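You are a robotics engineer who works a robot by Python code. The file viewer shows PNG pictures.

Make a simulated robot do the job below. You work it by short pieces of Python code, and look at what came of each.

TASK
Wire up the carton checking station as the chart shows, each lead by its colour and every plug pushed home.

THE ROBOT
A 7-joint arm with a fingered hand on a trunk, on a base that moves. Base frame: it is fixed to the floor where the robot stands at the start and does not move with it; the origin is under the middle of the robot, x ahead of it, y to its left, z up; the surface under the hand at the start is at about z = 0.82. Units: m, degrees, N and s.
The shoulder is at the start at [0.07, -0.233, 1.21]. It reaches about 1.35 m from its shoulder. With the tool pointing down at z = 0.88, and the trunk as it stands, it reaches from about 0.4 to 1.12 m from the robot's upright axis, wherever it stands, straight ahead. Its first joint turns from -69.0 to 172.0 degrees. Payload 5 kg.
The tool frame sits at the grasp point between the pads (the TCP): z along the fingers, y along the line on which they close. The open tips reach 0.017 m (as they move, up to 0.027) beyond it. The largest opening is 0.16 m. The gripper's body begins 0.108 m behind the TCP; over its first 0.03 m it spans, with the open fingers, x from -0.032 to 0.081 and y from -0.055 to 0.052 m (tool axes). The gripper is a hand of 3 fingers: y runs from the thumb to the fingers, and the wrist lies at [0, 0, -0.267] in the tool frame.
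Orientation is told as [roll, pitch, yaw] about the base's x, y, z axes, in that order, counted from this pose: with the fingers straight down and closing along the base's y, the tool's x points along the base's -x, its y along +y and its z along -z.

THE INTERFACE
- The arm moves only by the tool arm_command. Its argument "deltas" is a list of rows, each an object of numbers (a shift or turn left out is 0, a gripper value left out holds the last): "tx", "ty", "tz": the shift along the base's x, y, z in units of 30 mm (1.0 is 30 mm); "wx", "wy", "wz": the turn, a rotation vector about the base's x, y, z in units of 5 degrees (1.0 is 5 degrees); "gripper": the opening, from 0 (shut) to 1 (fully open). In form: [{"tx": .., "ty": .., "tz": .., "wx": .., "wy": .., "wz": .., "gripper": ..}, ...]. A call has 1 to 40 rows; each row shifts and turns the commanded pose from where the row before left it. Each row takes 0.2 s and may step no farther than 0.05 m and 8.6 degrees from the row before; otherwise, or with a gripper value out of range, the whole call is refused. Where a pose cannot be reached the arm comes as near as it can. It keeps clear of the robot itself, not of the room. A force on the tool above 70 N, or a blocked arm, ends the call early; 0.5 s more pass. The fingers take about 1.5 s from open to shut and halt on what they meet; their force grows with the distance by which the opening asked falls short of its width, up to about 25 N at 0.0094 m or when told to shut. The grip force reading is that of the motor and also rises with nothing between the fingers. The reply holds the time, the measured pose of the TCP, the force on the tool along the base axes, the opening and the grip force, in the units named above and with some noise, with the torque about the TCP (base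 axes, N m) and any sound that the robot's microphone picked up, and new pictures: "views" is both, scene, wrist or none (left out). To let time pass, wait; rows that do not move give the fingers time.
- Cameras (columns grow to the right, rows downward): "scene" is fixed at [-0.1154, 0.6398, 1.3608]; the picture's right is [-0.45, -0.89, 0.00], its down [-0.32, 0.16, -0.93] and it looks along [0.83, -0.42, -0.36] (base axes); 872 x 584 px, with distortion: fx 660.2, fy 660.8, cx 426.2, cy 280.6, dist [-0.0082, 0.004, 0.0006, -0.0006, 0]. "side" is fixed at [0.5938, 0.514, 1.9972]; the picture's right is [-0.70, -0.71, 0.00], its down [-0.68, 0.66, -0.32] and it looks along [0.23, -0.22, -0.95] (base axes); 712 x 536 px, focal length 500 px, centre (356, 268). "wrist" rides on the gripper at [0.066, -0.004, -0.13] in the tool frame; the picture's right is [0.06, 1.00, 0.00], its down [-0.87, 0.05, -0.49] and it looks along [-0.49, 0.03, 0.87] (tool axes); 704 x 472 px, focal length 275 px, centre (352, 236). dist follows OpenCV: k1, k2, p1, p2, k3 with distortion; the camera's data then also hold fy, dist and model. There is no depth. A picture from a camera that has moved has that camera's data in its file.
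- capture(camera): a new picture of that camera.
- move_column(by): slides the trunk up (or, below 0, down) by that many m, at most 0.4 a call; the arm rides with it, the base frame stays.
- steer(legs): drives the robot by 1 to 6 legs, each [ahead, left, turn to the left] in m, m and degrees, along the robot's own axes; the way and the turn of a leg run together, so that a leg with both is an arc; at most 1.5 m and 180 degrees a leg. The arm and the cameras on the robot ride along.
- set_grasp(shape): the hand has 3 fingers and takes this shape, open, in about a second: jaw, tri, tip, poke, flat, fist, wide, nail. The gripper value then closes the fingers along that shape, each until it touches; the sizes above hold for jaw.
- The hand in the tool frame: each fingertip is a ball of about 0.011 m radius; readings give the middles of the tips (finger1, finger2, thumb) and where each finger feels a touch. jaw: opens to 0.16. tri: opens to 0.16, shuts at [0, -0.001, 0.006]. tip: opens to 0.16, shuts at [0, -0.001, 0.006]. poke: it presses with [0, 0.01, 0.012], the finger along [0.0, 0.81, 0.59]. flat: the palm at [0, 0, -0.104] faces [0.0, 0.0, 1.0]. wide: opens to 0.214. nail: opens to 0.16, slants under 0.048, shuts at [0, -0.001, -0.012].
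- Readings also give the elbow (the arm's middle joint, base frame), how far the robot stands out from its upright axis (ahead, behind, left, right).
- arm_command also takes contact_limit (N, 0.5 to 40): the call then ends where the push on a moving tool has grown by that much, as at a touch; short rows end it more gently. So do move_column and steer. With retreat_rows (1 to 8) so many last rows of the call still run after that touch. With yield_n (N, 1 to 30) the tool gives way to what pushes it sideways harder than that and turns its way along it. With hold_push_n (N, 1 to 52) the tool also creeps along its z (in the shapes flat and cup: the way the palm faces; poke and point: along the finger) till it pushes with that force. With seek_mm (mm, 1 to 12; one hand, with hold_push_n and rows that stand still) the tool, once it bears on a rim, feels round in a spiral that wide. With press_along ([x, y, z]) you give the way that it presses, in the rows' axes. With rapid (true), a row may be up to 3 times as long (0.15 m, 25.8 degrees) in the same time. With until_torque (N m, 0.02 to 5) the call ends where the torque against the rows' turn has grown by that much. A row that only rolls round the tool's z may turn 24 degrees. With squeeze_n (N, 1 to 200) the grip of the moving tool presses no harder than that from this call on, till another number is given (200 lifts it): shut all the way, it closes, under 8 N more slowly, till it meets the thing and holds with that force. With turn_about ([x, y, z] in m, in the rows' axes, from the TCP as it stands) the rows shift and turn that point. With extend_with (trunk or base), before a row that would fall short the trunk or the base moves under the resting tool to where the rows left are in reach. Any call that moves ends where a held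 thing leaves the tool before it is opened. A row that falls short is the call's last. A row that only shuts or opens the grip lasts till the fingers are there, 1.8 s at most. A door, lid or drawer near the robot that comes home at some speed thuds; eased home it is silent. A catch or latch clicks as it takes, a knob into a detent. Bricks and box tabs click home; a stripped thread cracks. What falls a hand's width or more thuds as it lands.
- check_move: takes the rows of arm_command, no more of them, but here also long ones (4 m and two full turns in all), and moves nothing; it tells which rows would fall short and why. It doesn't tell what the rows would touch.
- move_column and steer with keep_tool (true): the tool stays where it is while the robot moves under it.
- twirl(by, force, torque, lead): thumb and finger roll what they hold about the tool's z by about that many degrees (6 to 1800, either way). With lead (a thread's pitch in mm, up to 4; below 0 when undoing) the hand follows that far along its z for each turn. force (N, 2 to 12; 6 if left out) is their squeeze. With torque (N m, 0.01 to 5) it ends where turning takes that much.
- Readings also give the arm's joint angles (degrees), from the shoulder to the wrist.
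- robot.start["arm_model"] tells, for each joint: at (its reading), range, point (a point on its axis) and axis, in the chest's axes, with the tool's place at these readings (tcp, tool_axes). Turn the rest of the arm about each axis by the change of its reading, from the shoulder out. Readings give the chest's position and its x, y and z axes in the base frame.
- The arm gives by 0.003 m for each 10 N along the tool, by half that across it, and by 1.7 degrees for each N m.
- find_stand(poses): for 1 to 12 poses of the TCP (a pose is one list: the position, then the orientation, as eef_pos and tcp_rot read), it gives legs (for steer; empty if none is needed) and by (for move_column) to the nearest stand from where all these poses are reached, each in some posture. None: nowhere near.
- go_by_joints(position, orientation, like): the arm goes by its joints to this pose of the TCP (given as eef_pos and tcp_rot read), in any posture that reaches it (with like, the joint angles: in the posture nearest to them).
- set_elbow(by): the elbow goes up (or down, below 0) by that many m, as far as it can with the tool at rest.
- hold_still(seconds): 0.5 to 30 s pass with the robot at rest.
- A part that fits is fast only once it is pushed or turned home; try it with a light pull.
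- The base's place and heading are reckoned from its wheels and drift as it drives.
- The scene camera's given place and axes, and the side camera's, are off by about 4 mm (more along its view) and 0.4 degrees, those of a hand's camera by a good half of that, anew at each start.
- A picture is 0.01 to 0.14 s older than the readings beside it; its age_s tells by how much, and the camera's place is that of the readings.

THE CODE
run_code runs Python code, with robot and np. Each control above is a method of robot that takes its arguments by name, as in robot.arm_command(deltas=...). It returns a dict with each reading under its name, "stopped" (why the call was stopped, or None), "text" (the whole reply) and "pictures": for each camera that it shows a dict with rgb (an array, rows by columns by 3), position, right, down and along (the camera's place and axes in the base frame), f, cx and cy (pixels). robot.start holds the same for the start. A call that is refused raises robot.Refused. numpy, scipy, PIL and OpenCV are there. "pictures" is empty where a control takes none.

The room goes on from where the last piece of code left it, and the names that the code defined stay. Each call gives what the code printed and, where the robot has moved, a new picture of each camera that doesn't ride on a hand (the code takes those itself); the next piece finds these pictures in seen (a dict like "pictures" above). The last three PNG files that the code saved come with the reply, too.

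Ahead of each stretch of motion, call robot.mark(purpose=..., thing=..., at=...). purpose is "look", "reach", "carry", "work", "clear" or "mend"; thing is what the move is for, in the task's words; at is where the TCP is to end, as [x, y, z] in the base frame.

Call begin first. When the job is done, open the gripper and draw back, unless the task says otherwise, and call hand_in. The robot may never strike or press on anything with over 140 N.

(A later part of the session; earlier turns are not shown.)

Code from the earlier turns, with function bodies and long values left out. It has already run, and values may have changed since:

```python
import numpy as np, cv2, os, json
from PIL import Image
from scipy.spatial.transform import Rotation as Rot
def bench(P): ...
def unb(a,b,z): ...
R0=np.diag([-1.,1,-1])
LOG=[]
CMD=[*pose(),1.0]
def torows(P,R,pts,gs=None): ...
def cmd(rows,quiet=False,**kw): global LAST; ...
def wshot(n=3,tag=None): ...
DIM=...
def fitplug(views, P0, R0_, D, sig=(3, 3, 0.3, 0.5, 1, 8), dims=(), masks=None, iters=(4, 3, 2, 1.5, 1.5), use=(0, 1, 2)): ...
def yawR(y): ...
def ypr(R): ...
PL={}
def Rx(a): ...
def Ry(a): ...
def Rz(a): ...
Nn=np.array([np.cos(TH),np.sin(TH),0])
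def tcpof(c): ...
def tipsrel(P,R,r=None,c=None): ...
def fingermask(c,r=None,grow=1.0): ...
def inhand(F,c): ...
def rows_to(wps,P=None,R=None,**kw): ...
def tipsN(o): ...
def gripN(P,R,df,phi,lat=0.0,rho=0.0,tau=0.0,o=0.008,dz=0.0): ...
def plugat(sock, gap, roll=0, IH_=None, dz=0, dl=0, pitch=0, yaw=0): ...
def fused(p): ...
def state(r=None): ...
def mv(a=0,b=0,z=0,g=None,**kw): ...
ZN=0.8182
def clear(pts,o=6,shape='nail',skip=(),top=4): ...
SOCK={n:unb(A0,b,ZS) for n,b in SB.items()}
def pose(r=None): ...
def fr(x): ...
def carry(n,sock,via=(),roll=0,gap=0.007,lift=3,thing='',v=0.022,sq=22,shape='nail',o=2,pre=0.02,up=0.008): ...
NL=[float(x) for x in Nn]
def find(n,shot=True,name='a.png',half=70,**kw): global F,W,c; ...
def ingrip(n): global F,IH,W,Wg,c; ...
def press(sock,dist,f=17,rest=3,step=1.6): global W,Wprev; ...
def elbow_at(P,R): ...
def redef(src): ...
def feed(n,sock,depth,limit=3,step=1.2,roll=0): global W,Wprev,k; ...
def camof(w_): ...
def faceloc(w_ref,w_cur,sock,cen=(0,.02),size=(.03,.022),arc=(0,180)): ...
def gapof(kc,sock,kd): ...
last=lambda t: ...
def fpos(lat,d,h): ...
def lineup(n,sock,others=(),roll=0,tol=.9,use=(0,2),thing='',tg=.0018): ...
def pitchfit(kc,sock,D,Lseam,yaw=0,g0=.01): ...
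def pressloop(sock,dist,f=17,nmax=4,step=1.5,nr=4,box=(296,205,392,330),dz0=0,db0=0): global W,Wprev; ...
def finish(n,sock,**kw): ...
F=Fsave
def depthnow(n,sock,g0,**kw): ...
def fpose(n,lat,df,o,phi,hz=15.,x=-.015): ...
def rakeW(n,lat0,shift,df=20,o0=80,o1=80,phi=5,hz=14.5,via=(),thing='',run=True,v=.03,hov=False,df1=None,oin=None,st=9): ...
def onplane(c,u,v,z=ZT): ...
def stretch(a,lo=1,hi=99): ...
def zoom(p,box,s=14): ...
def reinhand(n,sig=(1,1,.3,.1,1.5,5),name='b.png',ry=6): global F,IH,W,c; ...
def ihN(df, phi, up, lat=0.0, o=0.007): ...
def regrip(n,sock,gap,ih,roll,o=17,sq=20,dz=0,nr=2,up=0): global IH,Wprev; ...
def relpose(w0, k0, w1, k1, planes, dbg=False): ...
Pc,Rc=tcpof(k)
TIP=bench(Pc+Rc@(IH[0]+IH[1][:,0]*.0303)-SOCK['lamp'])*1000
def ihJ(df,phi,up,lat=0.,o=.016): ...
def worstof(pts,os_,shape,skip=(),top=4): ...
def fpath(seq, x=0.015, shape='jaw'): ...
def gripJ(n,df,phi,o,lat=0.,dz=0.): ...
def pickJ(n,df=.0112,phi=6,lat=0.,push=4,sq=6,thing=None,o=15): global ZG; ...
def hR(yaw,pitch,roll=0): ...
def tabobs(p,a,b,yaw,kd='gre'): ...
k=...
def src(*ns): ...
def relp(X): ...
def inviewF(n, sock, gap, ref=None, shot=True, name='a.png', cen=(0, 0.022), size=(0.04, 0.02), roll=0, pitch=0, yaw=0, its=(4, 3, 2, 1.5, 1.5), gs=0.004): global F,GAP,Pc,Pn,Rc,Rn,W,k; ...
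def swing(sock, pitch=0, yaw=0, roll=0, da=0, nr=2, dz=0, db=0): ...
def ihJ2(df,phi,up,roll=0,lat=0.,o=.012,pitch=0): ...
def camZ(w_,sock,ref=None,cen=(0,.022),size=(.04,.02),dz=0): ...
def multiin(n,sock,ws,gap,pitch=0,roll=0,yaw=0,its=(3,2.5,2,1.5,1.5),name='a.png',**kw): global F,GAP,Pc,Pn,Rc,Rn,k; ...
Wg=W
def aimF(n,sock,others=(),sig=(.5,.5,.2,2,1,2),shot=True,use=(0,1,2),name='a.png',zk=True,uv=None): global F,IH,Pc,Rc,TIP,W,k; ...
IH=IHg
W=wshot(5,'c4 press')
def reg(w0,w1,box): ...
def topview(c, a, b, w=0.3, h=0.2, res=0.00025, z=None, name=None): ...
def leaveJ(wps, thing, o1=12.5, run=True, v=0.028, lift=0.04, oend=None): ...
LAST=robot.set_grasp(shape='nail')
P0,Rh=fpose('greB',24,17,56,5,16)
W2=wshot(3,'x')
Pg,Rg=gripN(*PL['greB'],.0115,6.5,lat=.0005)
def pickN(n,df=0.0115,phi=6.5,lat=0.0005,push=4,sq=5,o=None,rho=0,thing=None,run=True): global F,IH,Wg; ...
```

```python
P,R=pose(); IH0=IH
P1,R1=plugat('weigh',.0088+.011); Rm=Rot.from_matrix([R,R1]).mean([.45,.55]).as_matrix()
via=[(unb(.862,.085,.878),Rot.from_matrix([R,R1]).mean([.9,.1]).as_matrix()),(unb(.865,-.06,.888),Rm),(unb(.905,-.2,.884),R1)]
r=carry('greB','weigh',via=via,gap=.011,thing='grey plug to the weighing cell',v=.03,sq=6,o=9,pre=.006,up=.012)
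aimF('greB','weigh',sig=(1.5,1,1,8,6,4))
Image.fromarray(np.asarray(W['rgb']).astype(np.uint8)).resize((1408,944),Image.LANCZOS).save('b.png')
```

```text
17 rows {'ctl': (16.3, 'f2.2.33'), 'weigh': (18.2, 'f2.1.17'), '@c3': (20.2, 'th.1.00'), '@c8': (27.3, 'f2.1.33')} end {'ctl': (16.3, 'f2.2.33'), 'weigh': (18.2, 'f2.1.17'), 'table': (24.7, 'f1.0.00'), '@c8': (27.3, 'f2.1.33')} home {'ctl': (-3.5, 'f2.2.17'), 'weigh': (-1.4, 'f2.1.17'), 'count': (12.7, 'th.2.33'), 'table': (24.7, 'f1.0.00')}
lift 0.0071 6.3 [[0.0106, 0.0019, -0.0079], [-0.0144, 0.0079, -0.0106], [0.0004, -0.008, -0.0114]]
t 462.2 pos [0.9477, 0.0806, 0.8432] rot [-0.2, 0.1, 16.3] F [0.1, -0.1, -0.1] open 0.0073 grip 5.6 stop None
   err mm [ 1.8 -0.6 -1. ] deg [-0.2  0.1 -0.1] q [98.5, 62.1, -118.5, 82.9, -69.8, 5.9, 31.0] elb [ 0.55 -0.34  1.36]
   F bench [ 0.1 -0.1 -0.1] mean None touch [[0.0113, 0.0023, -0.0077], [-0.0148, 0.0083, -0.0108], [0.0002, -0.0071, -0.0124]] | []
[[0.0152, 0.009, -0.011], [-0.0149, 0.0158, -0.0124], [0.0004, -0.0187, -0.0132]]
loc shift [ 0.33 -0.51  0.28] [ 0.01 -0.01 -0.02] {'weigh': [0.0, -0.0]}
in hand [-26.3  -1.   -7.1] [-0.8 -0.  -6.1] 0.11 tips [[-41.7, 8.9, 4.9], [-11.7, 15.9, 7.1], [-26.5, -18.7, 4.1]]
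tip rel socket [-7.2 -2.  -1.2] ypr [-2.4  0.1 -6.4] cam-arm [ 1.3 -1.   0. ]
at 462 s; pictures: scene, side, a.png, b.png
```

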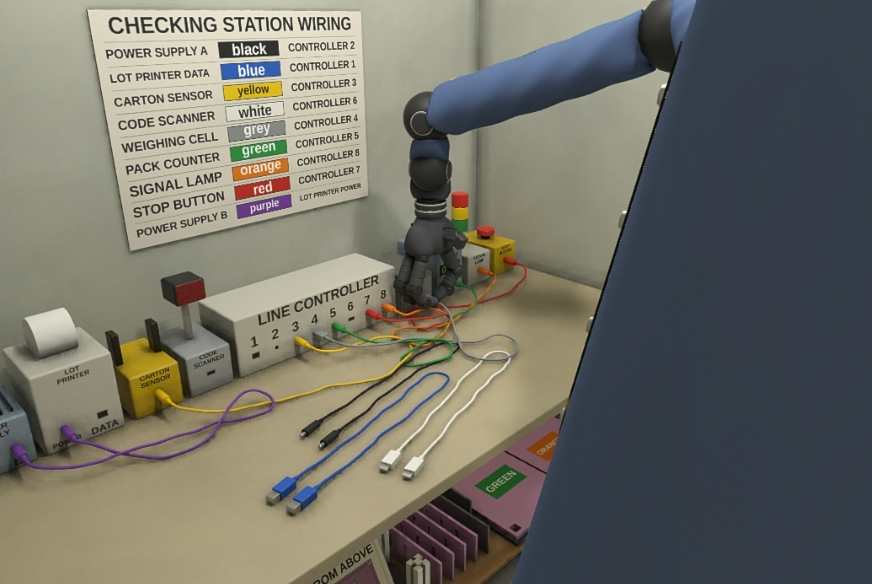

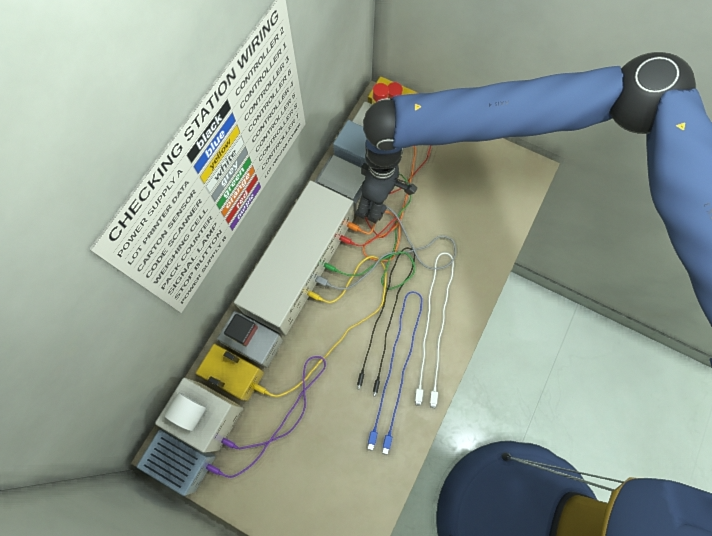

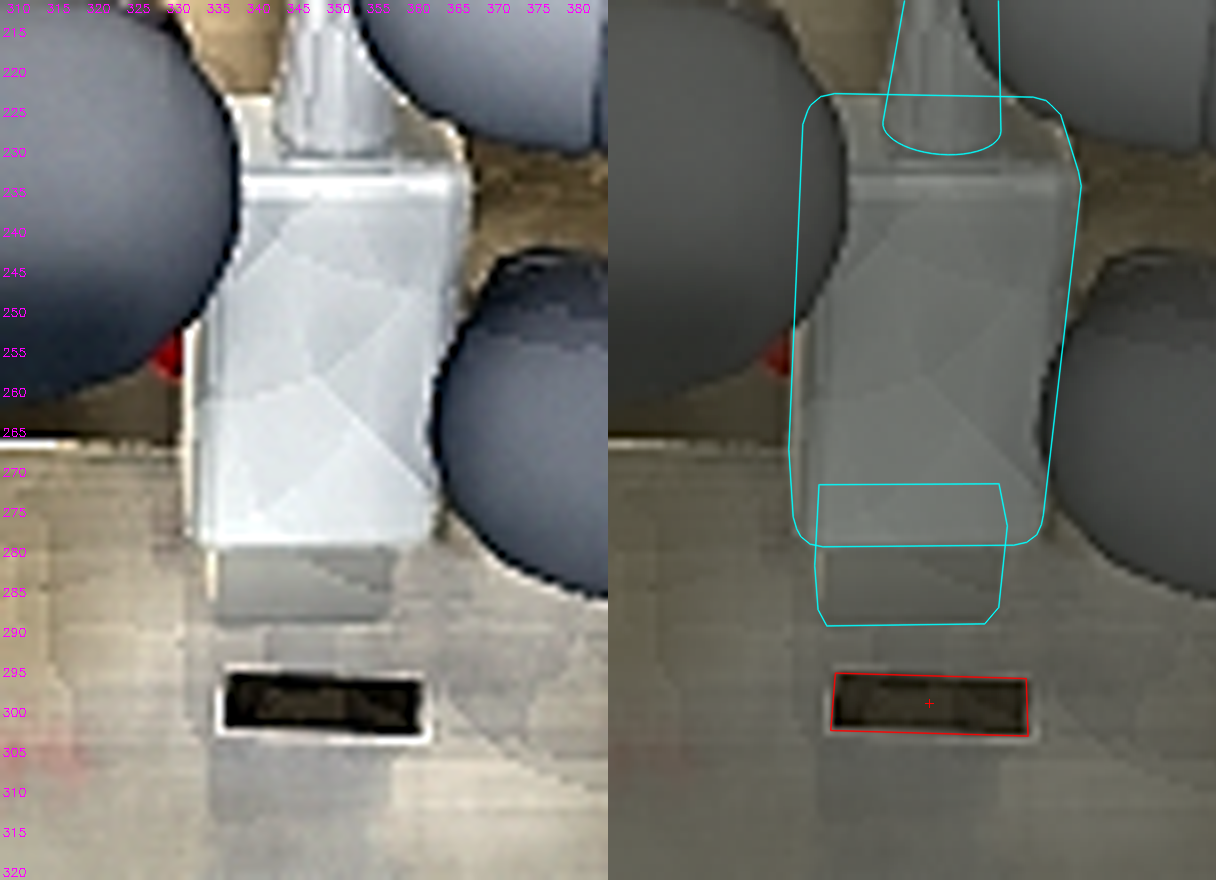

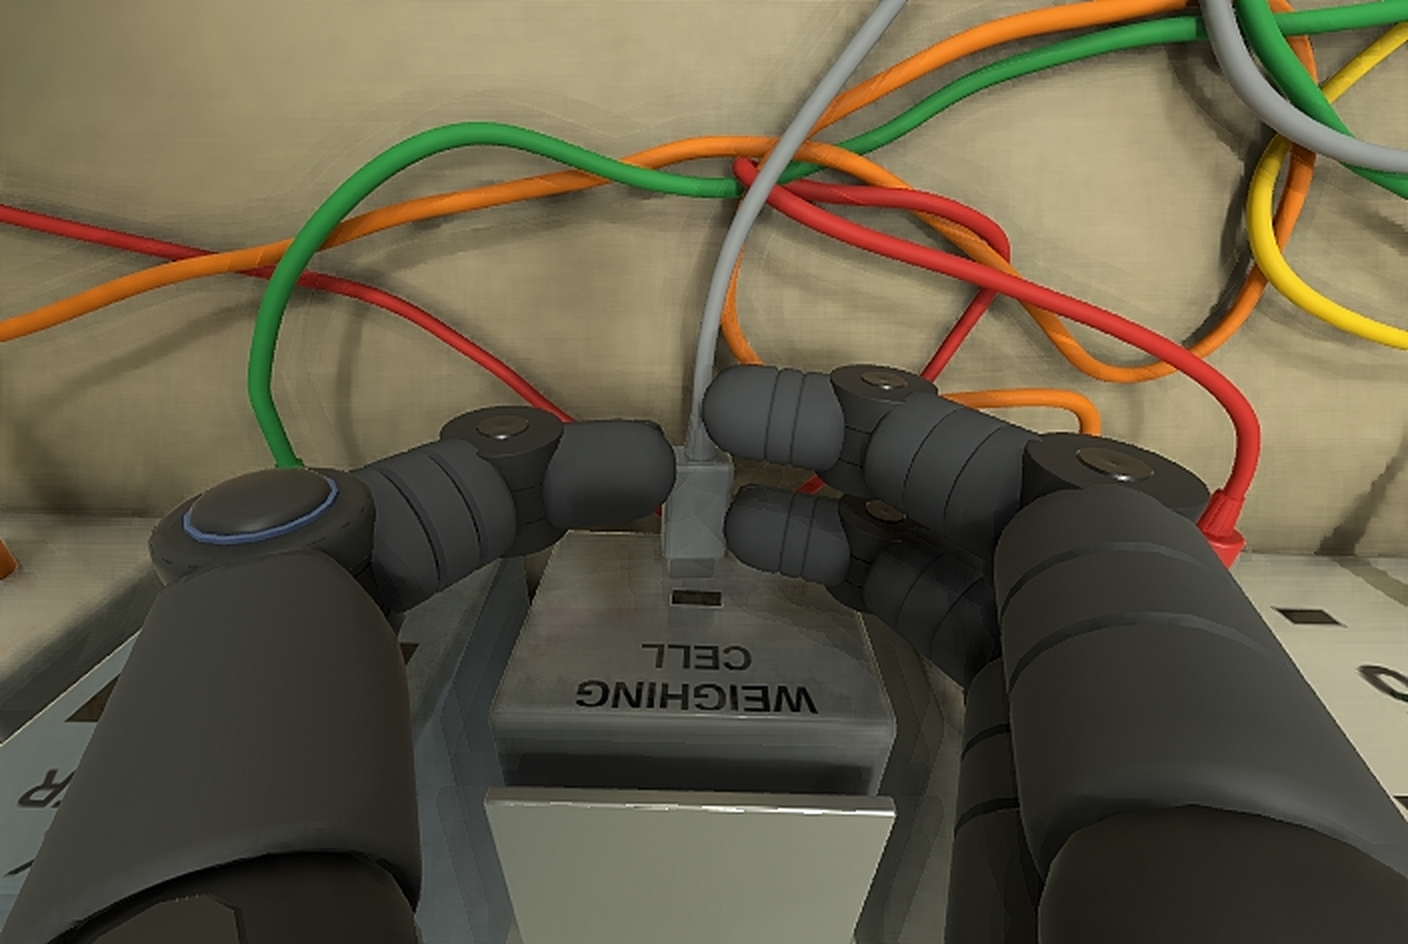

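```python
def faceaim(n,sock,sig=(.7,.5,.3,4,2,2),**kw):
    global W,k,IH,F,Pc,Rc,TIP
    W=wshot(5,'near '+sock); D=DIM[n[:3]]; k=camZ(W,sock,**kw); Pc,Rc=tcpof(k)
    F=fitplug([k],Pc+Rc@IH[0],Rc@IH[1],D,sig=sig,masks=[fingermask(k)],use=(0,1,2),iters=(3,2,1.5,1.5,1.2)); IH=inhand(F,k)
    print('in hand',(IH[0]*1000).round(1),Rot.from_matrix(R0@IH[1]).as_euler('ZYX',degrees=True).round(1),round(F['med'],2),'tips',tipsrel(F['P'],F['R'],c=k).tolist())
    TIP=bench(F['P']+F['R'][:,0]*D['pl']-SOCK[sock])*1000; print('tip rel socket',TIP.round(1),'ypr',ypr(F['R']).round(1),'cam-arm',(bench(Pc-pose()[0])*1000).round(1))
    showF(n,sock)
robot.mark(purpose='work',thing='grey plug into the weighing cell',at=plugat('weigh',0)[0].tolist())
r=cmd(nudgeF('greB','weigh',.003,nrows=2,roll=.5)); state()
faceaim('greB','weigh')
```

```text
t 463.2 pos [0.9489, 0.0834, 0.8451] rot [6.3, 0.0, 18.6] F [0.0, -0.3, -0.2] open 0.0073 grip 5.8 stop None
   err mm [-3.5  1.9  0.6] deg [-0.3 -0.1 -0. ] q [97.5, 63.5, -117.0, 80.6, -67.6, 12.0, 25.5] elb [ 0.53 -0.35  1.35]
   F bench [-0.1 -0.3 -0.2] mean None touch [[0.0108, 0.0024, -0.0082], [-0.0144, 0.0073, -0.0109], [-0.0004, -0.0069, -0.0123]] | []
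in hand [-26.4  -1.   -7.1] [-0.9 -1.  -6.6] 0.16 tips [[-41.7, 8.8, 5.7], [-11.7, 15.9, 7.4], [-26.5, -18.7, 4.5]]
tip rel socket [-2.9  0.5  0.7] ypr [-0.2 -0.9 -0.3] cam-arm [ 3.5 -1.4  0. ]
at 463 s; pictures: scene, side, a.png
```

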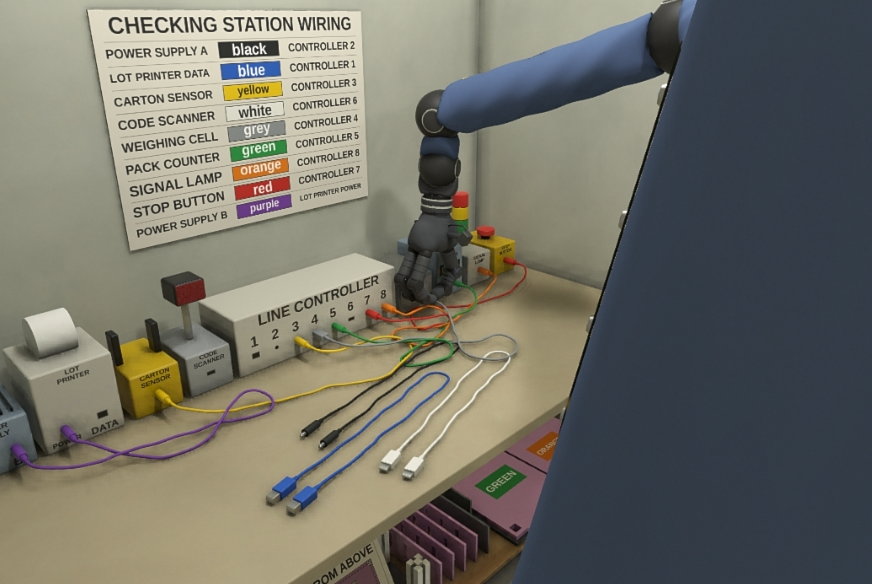

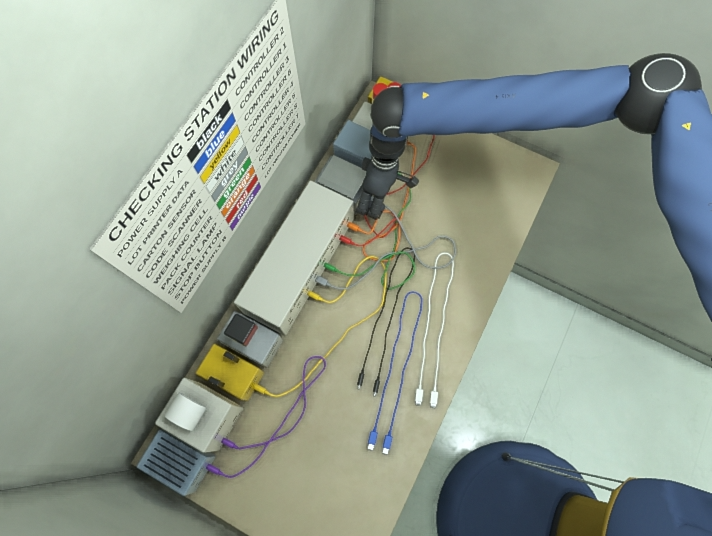

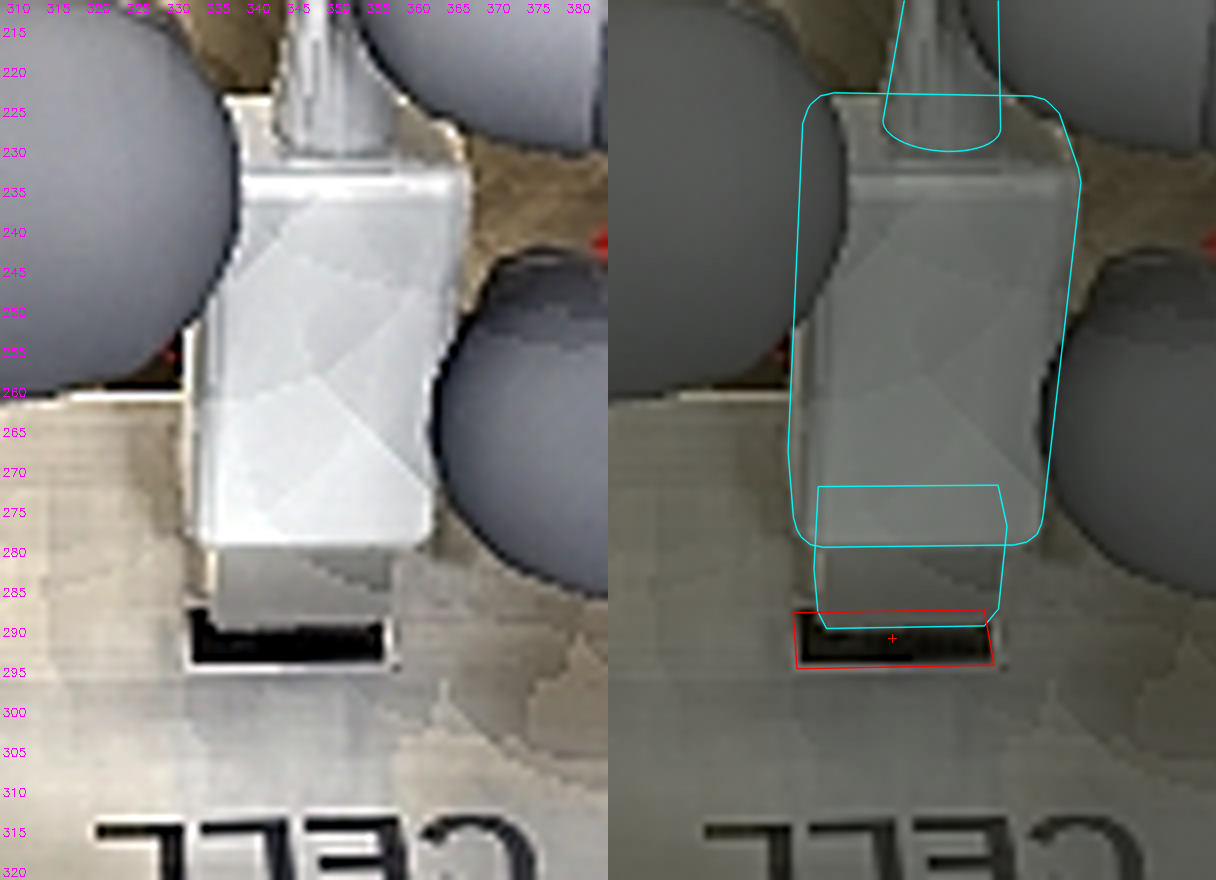

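```python
Ps=pose()[0]; CMD[0],CMD[1]=pose(); Wprev=W
r=cmd([mv(1.2,-.3,-.7),mv(1.2),mv(1.2),mv(1.2)],contact_limit=3.5); state(); print('moved',(bench(pose()[0]-Ps)*1000).round(1))
W=wshot(4,'in weigh'); multiin('greB','weigh',[W],max(.003,.0088+.0029-(pose()[0]-Ps)@Nn),its=(2.5,2,1.5,1.5))
Image.fromarray(np.hstack([zoom(p,(315,210,385,320),8) for p in(Wprev,W)])).save('b.png')
```

```text
t 464.2 pos [0.9531, 0.0848, 0.8435] rot [6.3, 0.0, 18.6] F [-2.8, -1.6, 0.1] open 0.0073 grip 6.3 stop None
   err mm [-0.4  0.3 -0.9] deg [0. 0. 0.] q [97.3, 63.1, -117.0, 79.9, -67.5, 12.2, 25.2] elb [ 0.54 -0.35  1.35]
   F bench [-3.2 -0.7  0.1] mean None touch [[0.0113, 0.0015, -0.0068], [-0.0152, 0.0082, -0.011], [0.0004, -0.0083, -0.0105]] | []
moved [ 4.4  0.  -1.6]
gap 8.7(0.6) yaw 1.1(0.5) pitch 1.1(2.2) roll 0.8(1.2) off -0.2 0.0 cam-arm [[2.9, -2.4, 0.0]]
   balls [[-40.5, 9.4, 4.1], [-10.8, 16.2, 5.4], [-26.2, -18.2, 2.6]] touch [[-36.9, 2.6, -2.1], [-10.5, 8.7, 3.3], [-26.1, -7.6, 0.9]]
at 464 s; pictures: scene, side, a.png, b.png
```

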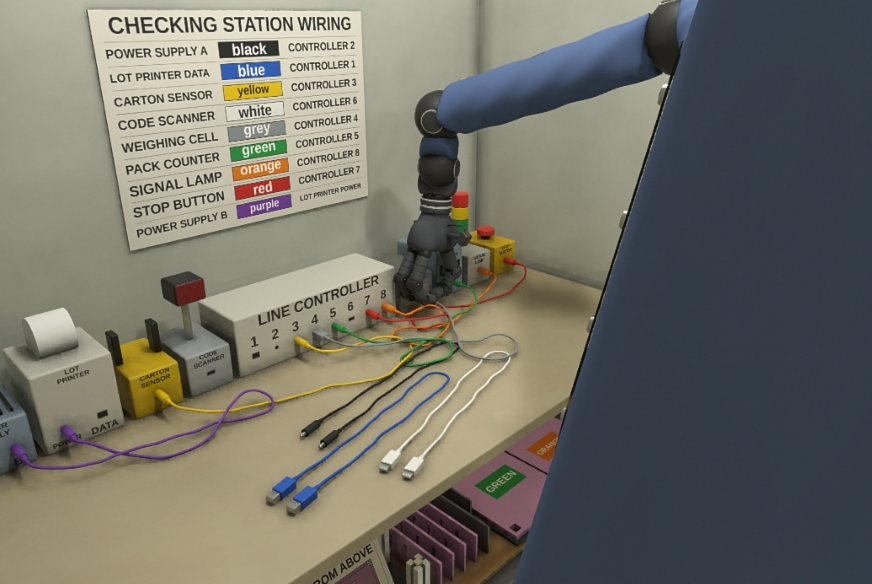

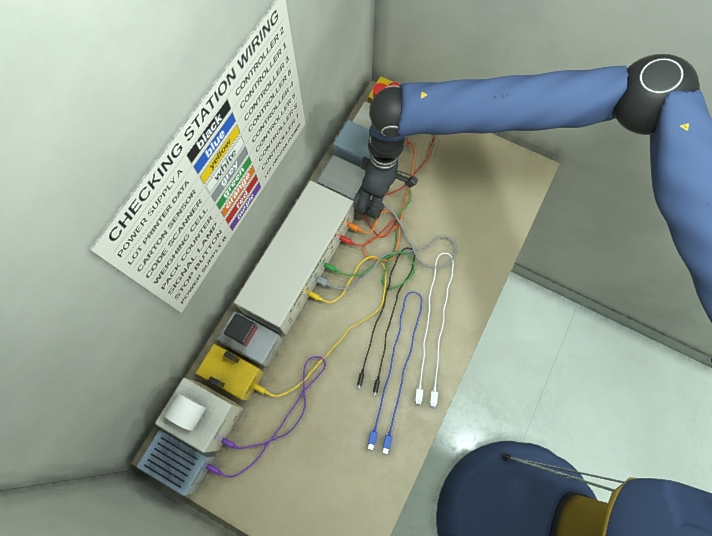

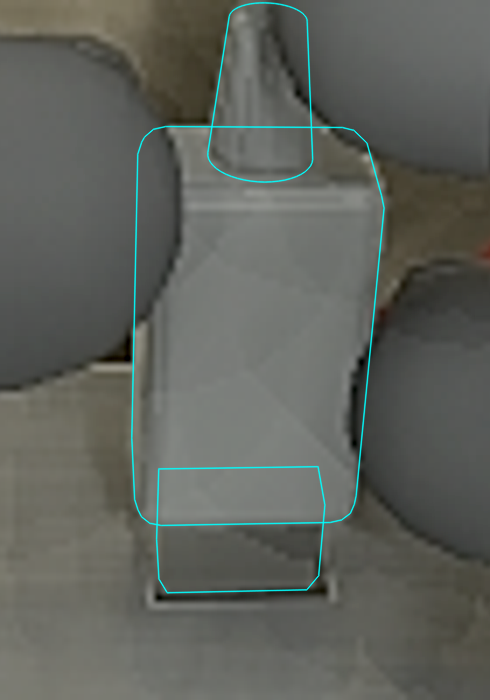

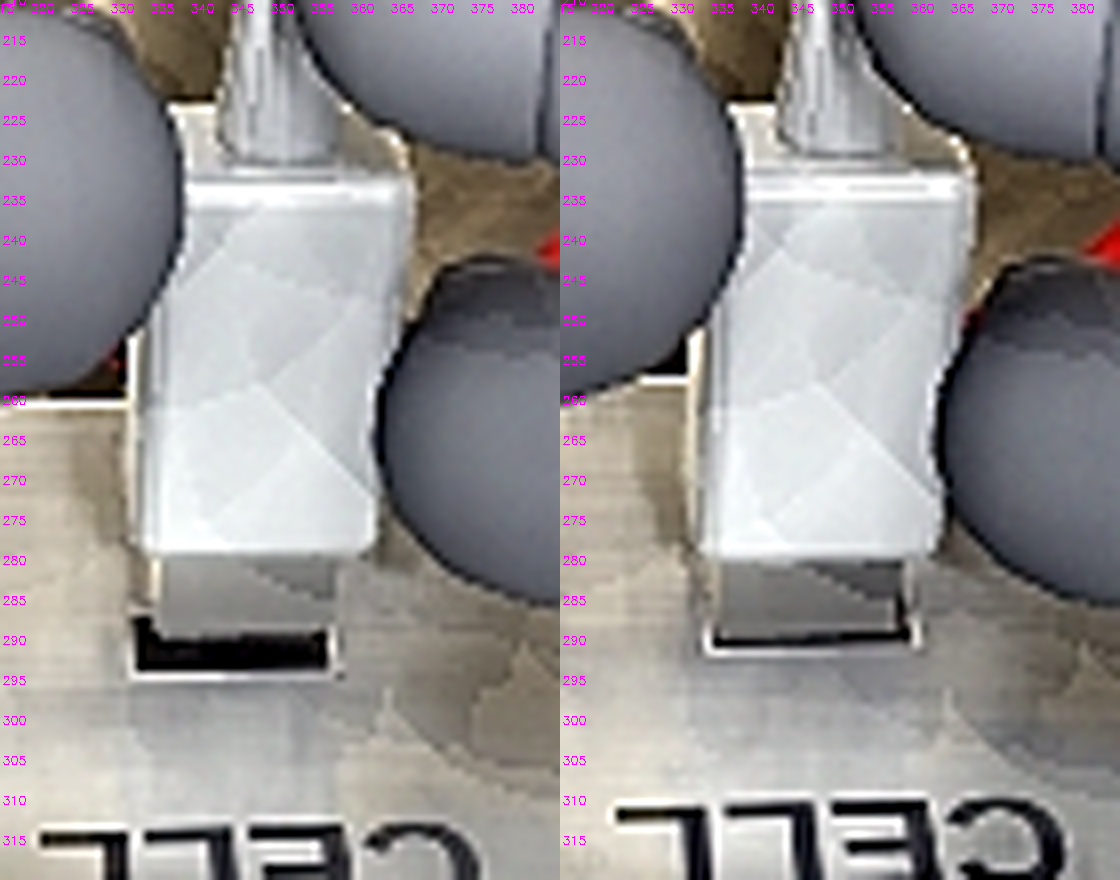

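```python
Ps=pose()[0]; CMD[0],CMD[1]=pose(); Wprev=W
r=cmd([mv(-.5,.3,.6),mv(0,.2,.4),mv(1.),mv(1.2),mv(1.2)],contact_limit=4); state(); print('moved',(bench(pose()[0]-Ps)*1000).round(1))
W=wshot(4,'in weigh'); multiin('greB','weigh',[W],max(.003,.0087-(pose()[0]-Ps)@Nn),its=(2.5,2,1.5,1.5))
Image.fromarray(np.hstack([zoom(p,(315,210,385,320),8) for p in(Wprev,W)])).save('b.png')
```

```text
t 465.9 pos [0.9541, 0.0848, 0.8434] rot [6.3, 0.0, 18.6] F [1.1, 0.5, -0.9] open 0.0072 grip 6.0 stop stopped in row 5: the force on the tool changed by as much as was asked; the commanded pose now lies on the row's line, as far along as the tool got
   err mm [-1.9 -0.8 -1.1] deg [0. 0. 0.] q [97.2, 63.1, -116.8, 79.7, -67.6, 12.2, 25.2] elb [ 0.53 -0.35  1.35]
   F bench [ 1.2  0.1 -0.9] mean None touch [[0.0121, 0.001, -0.0059], [-0.0156, 0.0081, -0.0111], [-0.0011, -0.0082, -0.0111]] | []
moved [ 1.  -0.3 -0.1]
gap 7.9(0.5) yaw 0.8(0.4) pitch 2.7(1.9) roll 0.3(1.2) off -0.1 -0.0 cam-arm [[4.2, -1.5, 0.0]]
   balls [[-39.1, 9.5, 3.0], [-9.5, 16.4, 5.1], [-24.6, -17.9, 1.5]] touch [[-36.1, 2.4, -4.2], [-8.7, 8.9, 3.0], [-23.1, -7.3, 0.6]]
at 466 s; pictures: scene, side, a.png, b.png
```

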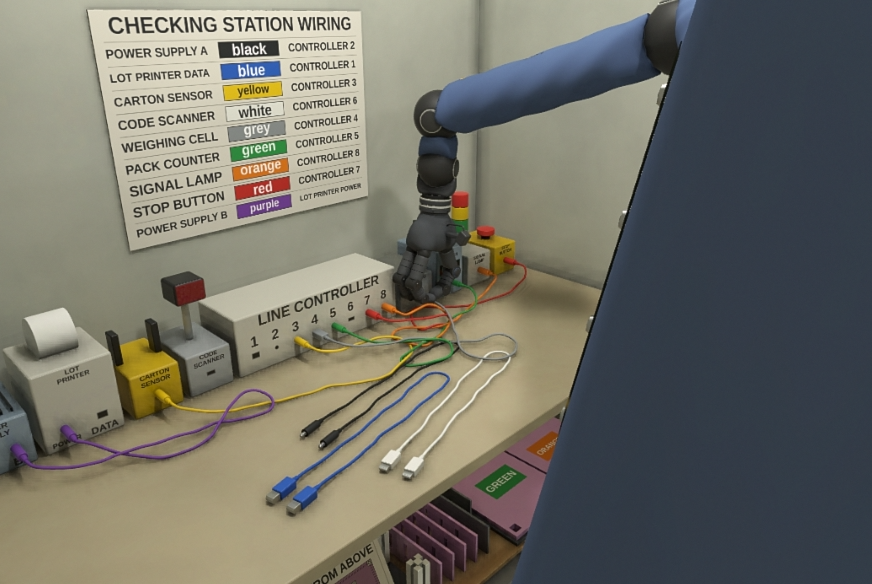

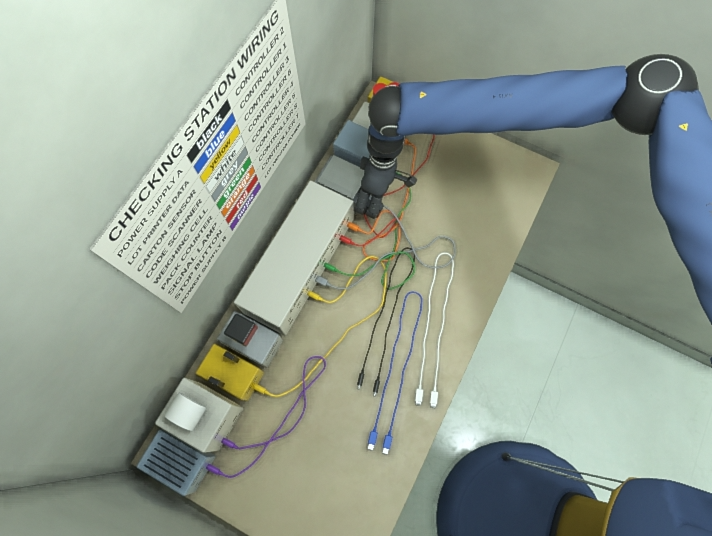

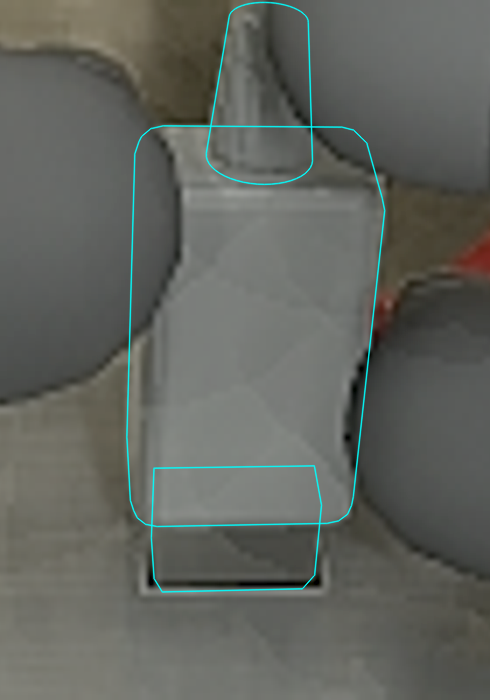

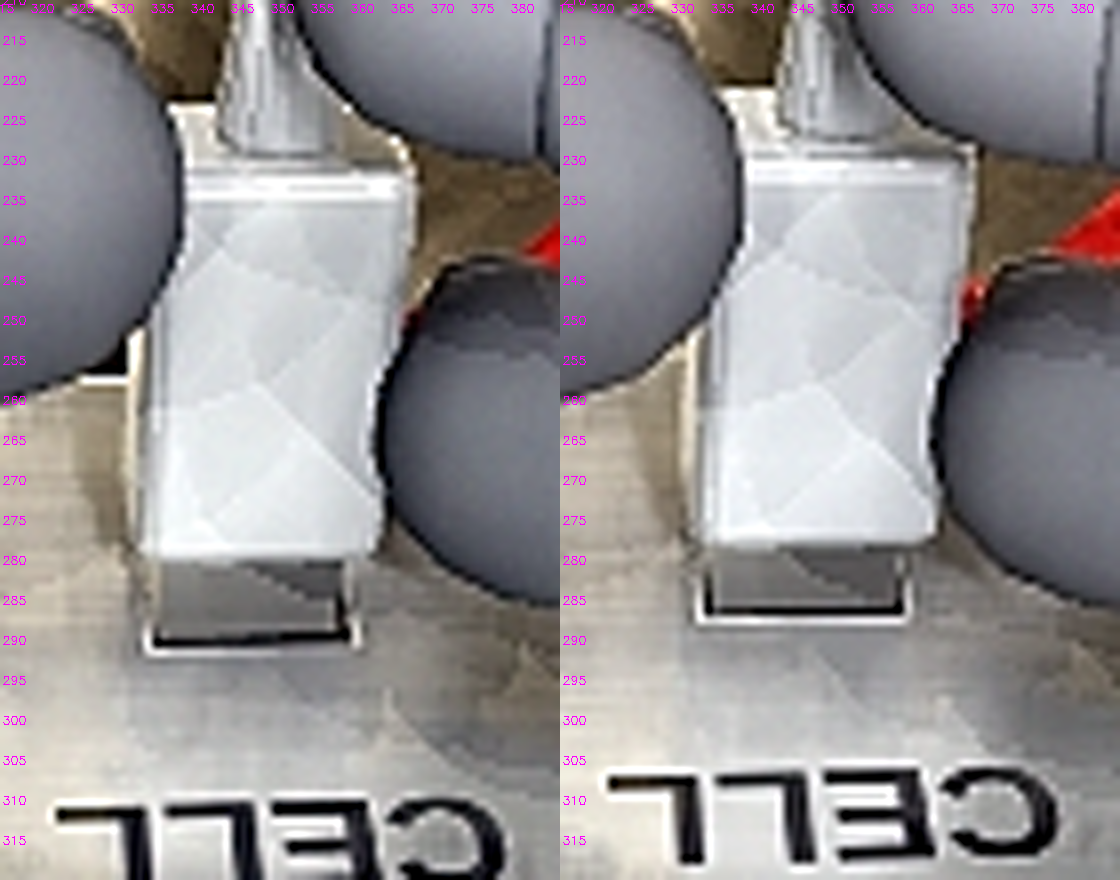

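```python
Ps=pose()[0]; CMD[0],CMD[1]=pose(); Wprev=W
r=cmd([mv(.6,0,.3),mv(1.3),mv(1.3),mv(1.0),{},{}],hold_push_n=10,press_along=NL,squeeze_n=15); state(); print('moved',(bench(pose()[0]-Ps)*1000).round(1),r['fingertips'])
W=wshot(4,'in weigh'); multiin('greB','weigh',[W],.0058,its=(2.5,2,1.5,1.5))
Image.fromarray(np.hstack([zoom(p,(315,210,385,320),8) for p in(Wprev,W)])).save('b.png')
```

```text
t 467.3 pos [0.958, 0.0851, 0.8447] rot [6.3, 0.1, 18.7] F [-10.0, -2.9, 0.6] open 0.0065 grip 15.2 stop None
   err mm [-0.4 -0.9  1. ] deg [-0.   0.1  0.1] q [97.0, 62.5, -116.7, 78.8, -67.7, 12.5, 24.8] elb [ 0.54 -0.35  1.35]
   F bench [-10.4   0.3   0.6] mean [-10.44, -2.71, 0.29] touch [[0.0123, 0.0006, -0.0048], [-0.0152, 0.0088, -0.0105], [-0.0012, -0.0086, -0.0098]] | []
moved [ 3.8 -0.9  1.3] [[0.015, 0.0082, -0.0117], [-0.0149, 0.0158, -0.0124], [0.0004, -0.0187, -0.0132]]
gap 5.5(0.5) yaw 1.2(0.5) pitch -0.4(2.6) roll 0.5(1.2) off -0.2 0.2 cam-arm [[1.9, -1.2, 0.0]]
   balls [[-39.9, 8.8, 5.8], [-9.9, 16.1, 7.1], [-25.5, -18.2, 4.4]] touch [[-37.3, 1.9, -1.8], [-9.7, 9.3, 4.4], [-23.8, -7.9, 2.1]]
at 467 s; pictures: scene, side, a.png, b.png
```

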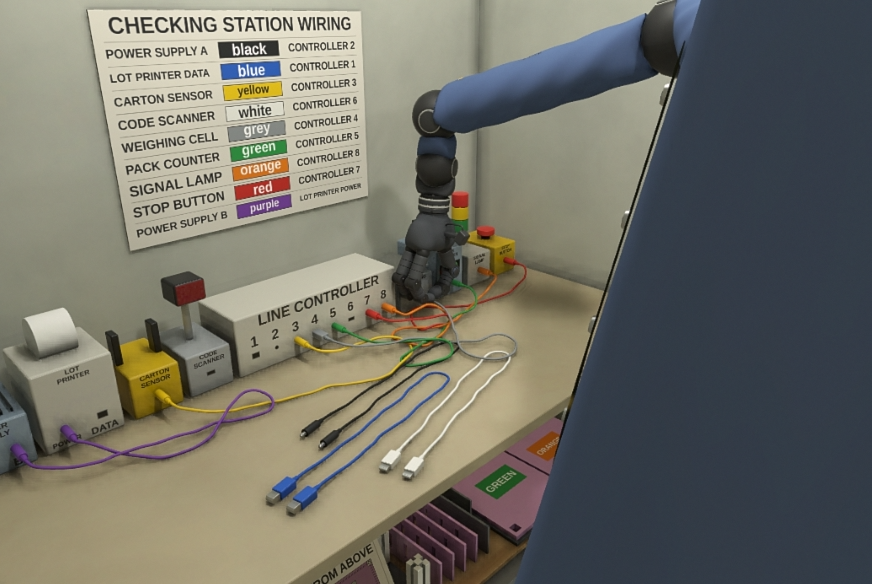

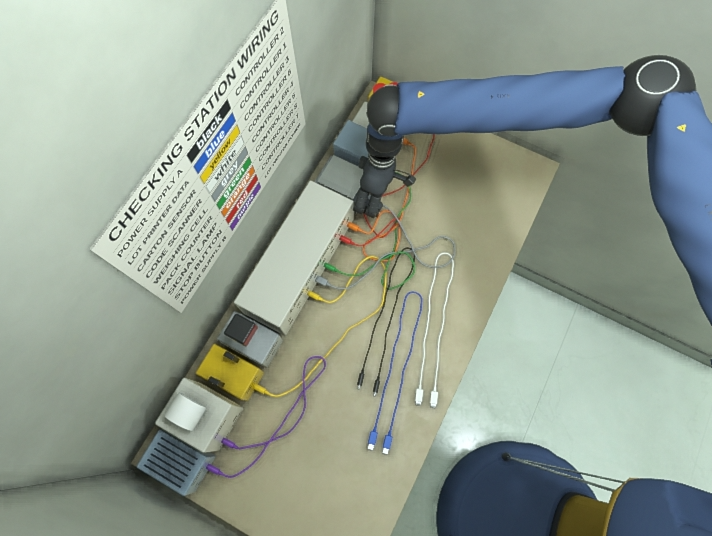

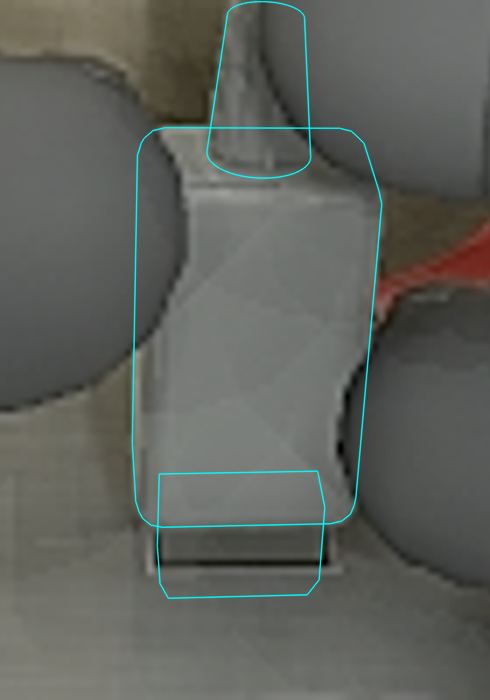

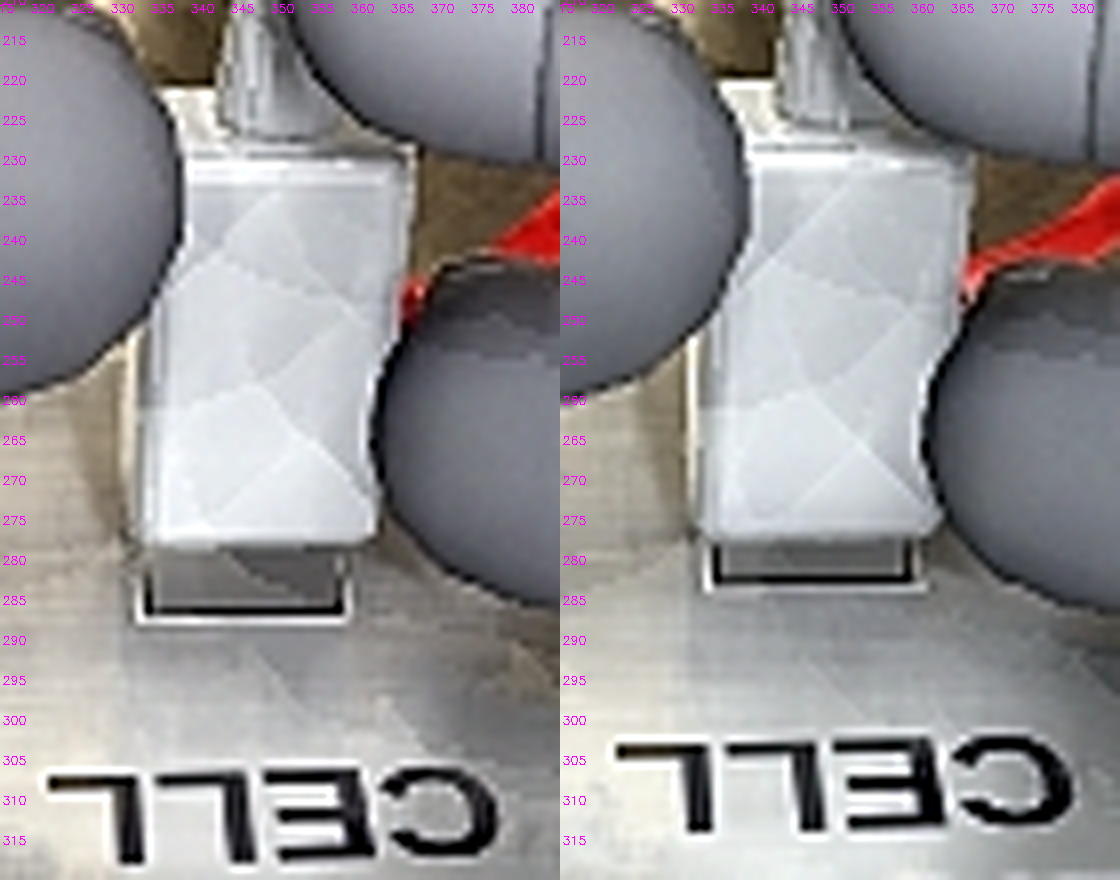

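```python
def ihN2(df,phi,up,roll=0,lat=0.,o=.009,pitch=0):
    Rt=Rx(roll)@Ry(-pitch)@Rz(phi)@R0; T=tipsN(o)@Rt.T; mid=(T[1]+T[2])/2
    Pt=np.array([-df-T[1][0],lat-.0005-mid[1],up-T[1][2]]); return (-Rt.T@Pt,Rt.T)
def regripF(n,sock,ih,o=21,sq=22,nr=2,run=True,shape='nail'):
    global Wprev,W,IH
    Fv=np.array(LAST['wrist_force'],float); cF=.00024*Fv*(np.abs(Fv)>1.5)
    R1=yawR(0)@ih[1].T; P1=SOCK[sock]-Nn*GAP-R1@ih[0]; w_=Rot.from_matrix(R1@Rc.T).as_rotvec()
    print('shift',(bench(P1-Pc)*1000).round(1),np.degrees(w_).round(1),'open',clear([(P1,R1)],o=o,shape=shape,top=3),'home',clear([plugat(sock,0,IH_=ih)],o=9,shape=shape))
    if not run: return
    pts=[(Pc,Rc),(Pc,Rc)]+[(Pc+(P1-Pc)*f,Rot.from_rotvec(w_*f).as_matrix()@Rc) for f in np.arange(1,nr+1)/nr]
    rows=torows(Pc-cF,Rc,pts); rows[1]['gripper']=o/160; rows.insert(2,{}); CMD[0],CMD[1]=pose(); Wprev=W
    r=cmd(rows+[{},dict(gripper=0)],squeeze_n=sq); state(); IH=ih
    W=wshot(4,'in '+sock); multiin(n,sock,[W],GAP,its=(2.5,2,1.5,1.5))
ihw=ihN2(.0125,6.5,.001,roll=3)
regripF('greB','weigh',ihw,run=False)
regripF('greB','weigh',ihw)
```

```text
shift [-0.6 -1.1 -5.7] [-3.  -1.6  5.6] open {'weigh': (8.1, 'f2.0.00'), 'count': (9.5, 'th.2.00'), 'ctl': (10.0, 'f2.2.33')} home {'weigh': (2.0, 'f2.0.00'), 'count': (4.4, 'th.2.00'), 'ctl': (4.7, 'f2.2.17'), 'table': (19.1, 'th.0.00')}
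shift [-0.6 -1.1 -5.7] [-3.  -1.6  5.6] open {'weigh': (8.1, 'f2.0.00'), 'count': (9.5, 'th.2.00'), 'ctl': (10.0, 'f2.2.33')} home {'weigh': (2.0, 'f2.0.00'), 'count': (4.4, 'th.2.00'), 'ctl': (4.7, 'f2.2.17'), 'table': (19.1, 'th.0.00')}
t 470.3 pos [0.9585, 0.0843, 0.8407] rot [3.4, -0.4, 24.2] F [0.4, -0.3, 0.4] open 0.01 grip 10.1 stop None
   err mm [3.4 0.1 1.7] deg [ 0.5  0.1 -0.1] q [97.4, 61.9, -117.7, 79.9, -68.1, 9.7, 20.7] elb [ 0.55 -0.34  1.35]
   F bench [ 0.3 -0.4  0.4] mean [-0.25, 0.15, 0.24] touch [[0.0132, 0.0041, -0.0106], [-0.0137, 0.0059, -0.0121], [-0.0009, -0.0087, -0.0119]] | []
gap 4.7(0.4) yaw -0.5(0.5) pitch -3.0(2.3) roll -1.0(1.1) off -0.3 0.1 cam-arm [[2.3, -0.4, 0.0]]
   balls [[-41.0, 10.2, 2.8], [-12.1, 17.5, 3.7], [-22.7, -18.7, 2.1]] touch [[-38.7, 2.7, 2.1], [-12.2, 7.6, 2.6], [-23.2, -8.4, 1.8]]
at 470 s; pictures: scene, side, a.png
```

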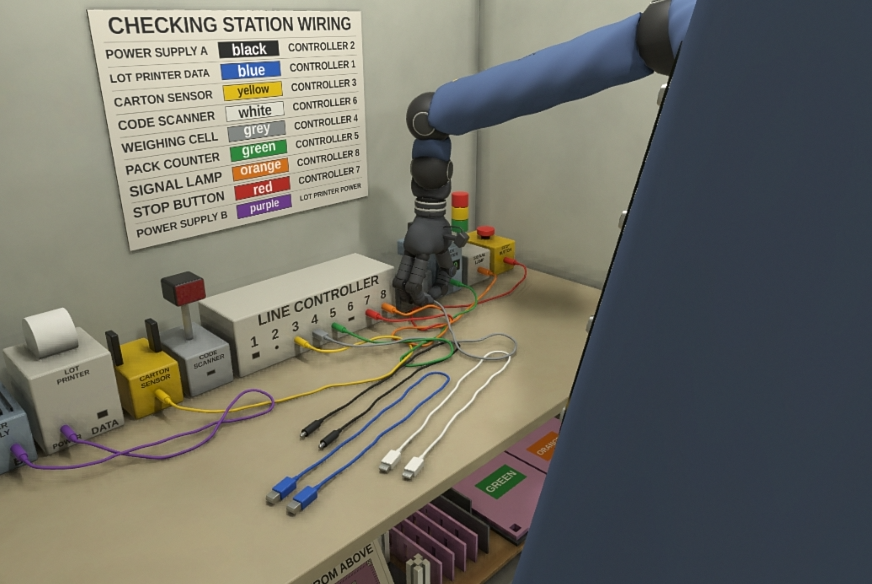

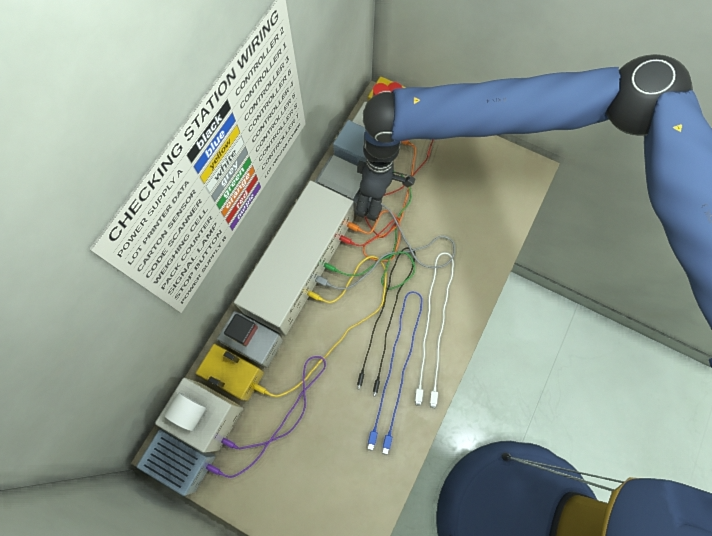

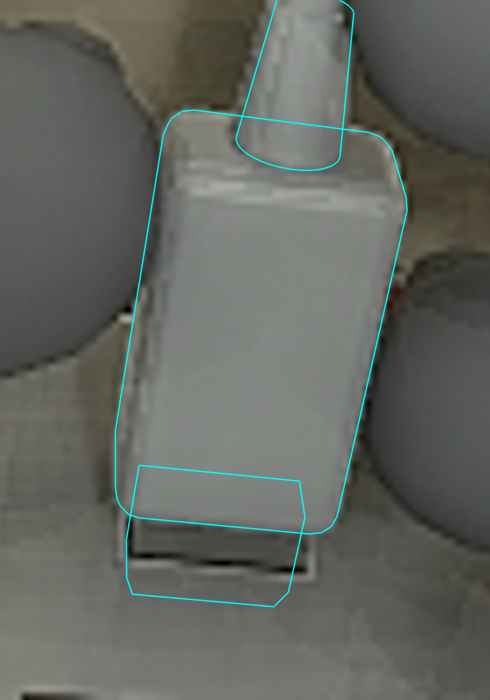

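```python
r=cmd([{},{}],quiet=True); print(r['finger_force'],r['opening'])
snap=pressloop('weigh',5.2,f=19,nmax=3,nr=5,box=(310,205,390,320))
try: multiin('greB','weigh',[W],.0005 if snap else .003,its=(2.5,2,1.5,1.5),name='b.png')
except Exception as e: print(e)
```

```text
18.4 0.0077
0 moved [ 4.8 -0.3 -1. ] F [-16.9  -0.5   1.6] 0.0067 22.2 None SNAP
   F bench [-16.9  -0.5   1.6] mean [-13.53, -4.22, 1.81] touch [[0.0144, 0.0039, -0.0116], [-0.0142, 0.0069, -0.0116], [-0.0011, -0.0084, -0.013]] | ['heard: snap']
gap 1.4(0.4) yaw 1.3(0.4) pitch 0.5(2.0) roll -0.8(1.3) off -0.0 0.1 cam-arm [[2.9, -0.9, 0.0]]
   balls [[-39.3, 10.4, -0.9], [-9.6, 16.4, 1.1], [-21.8, -16.6, 0.7]] touch [[-37.9, 2.4, -0.7], [-9.7, 8.0, 0.0], [-21.4, -8.5, 0.1]]
at 472 s; pictures: scene, side, a.png, b.png
```

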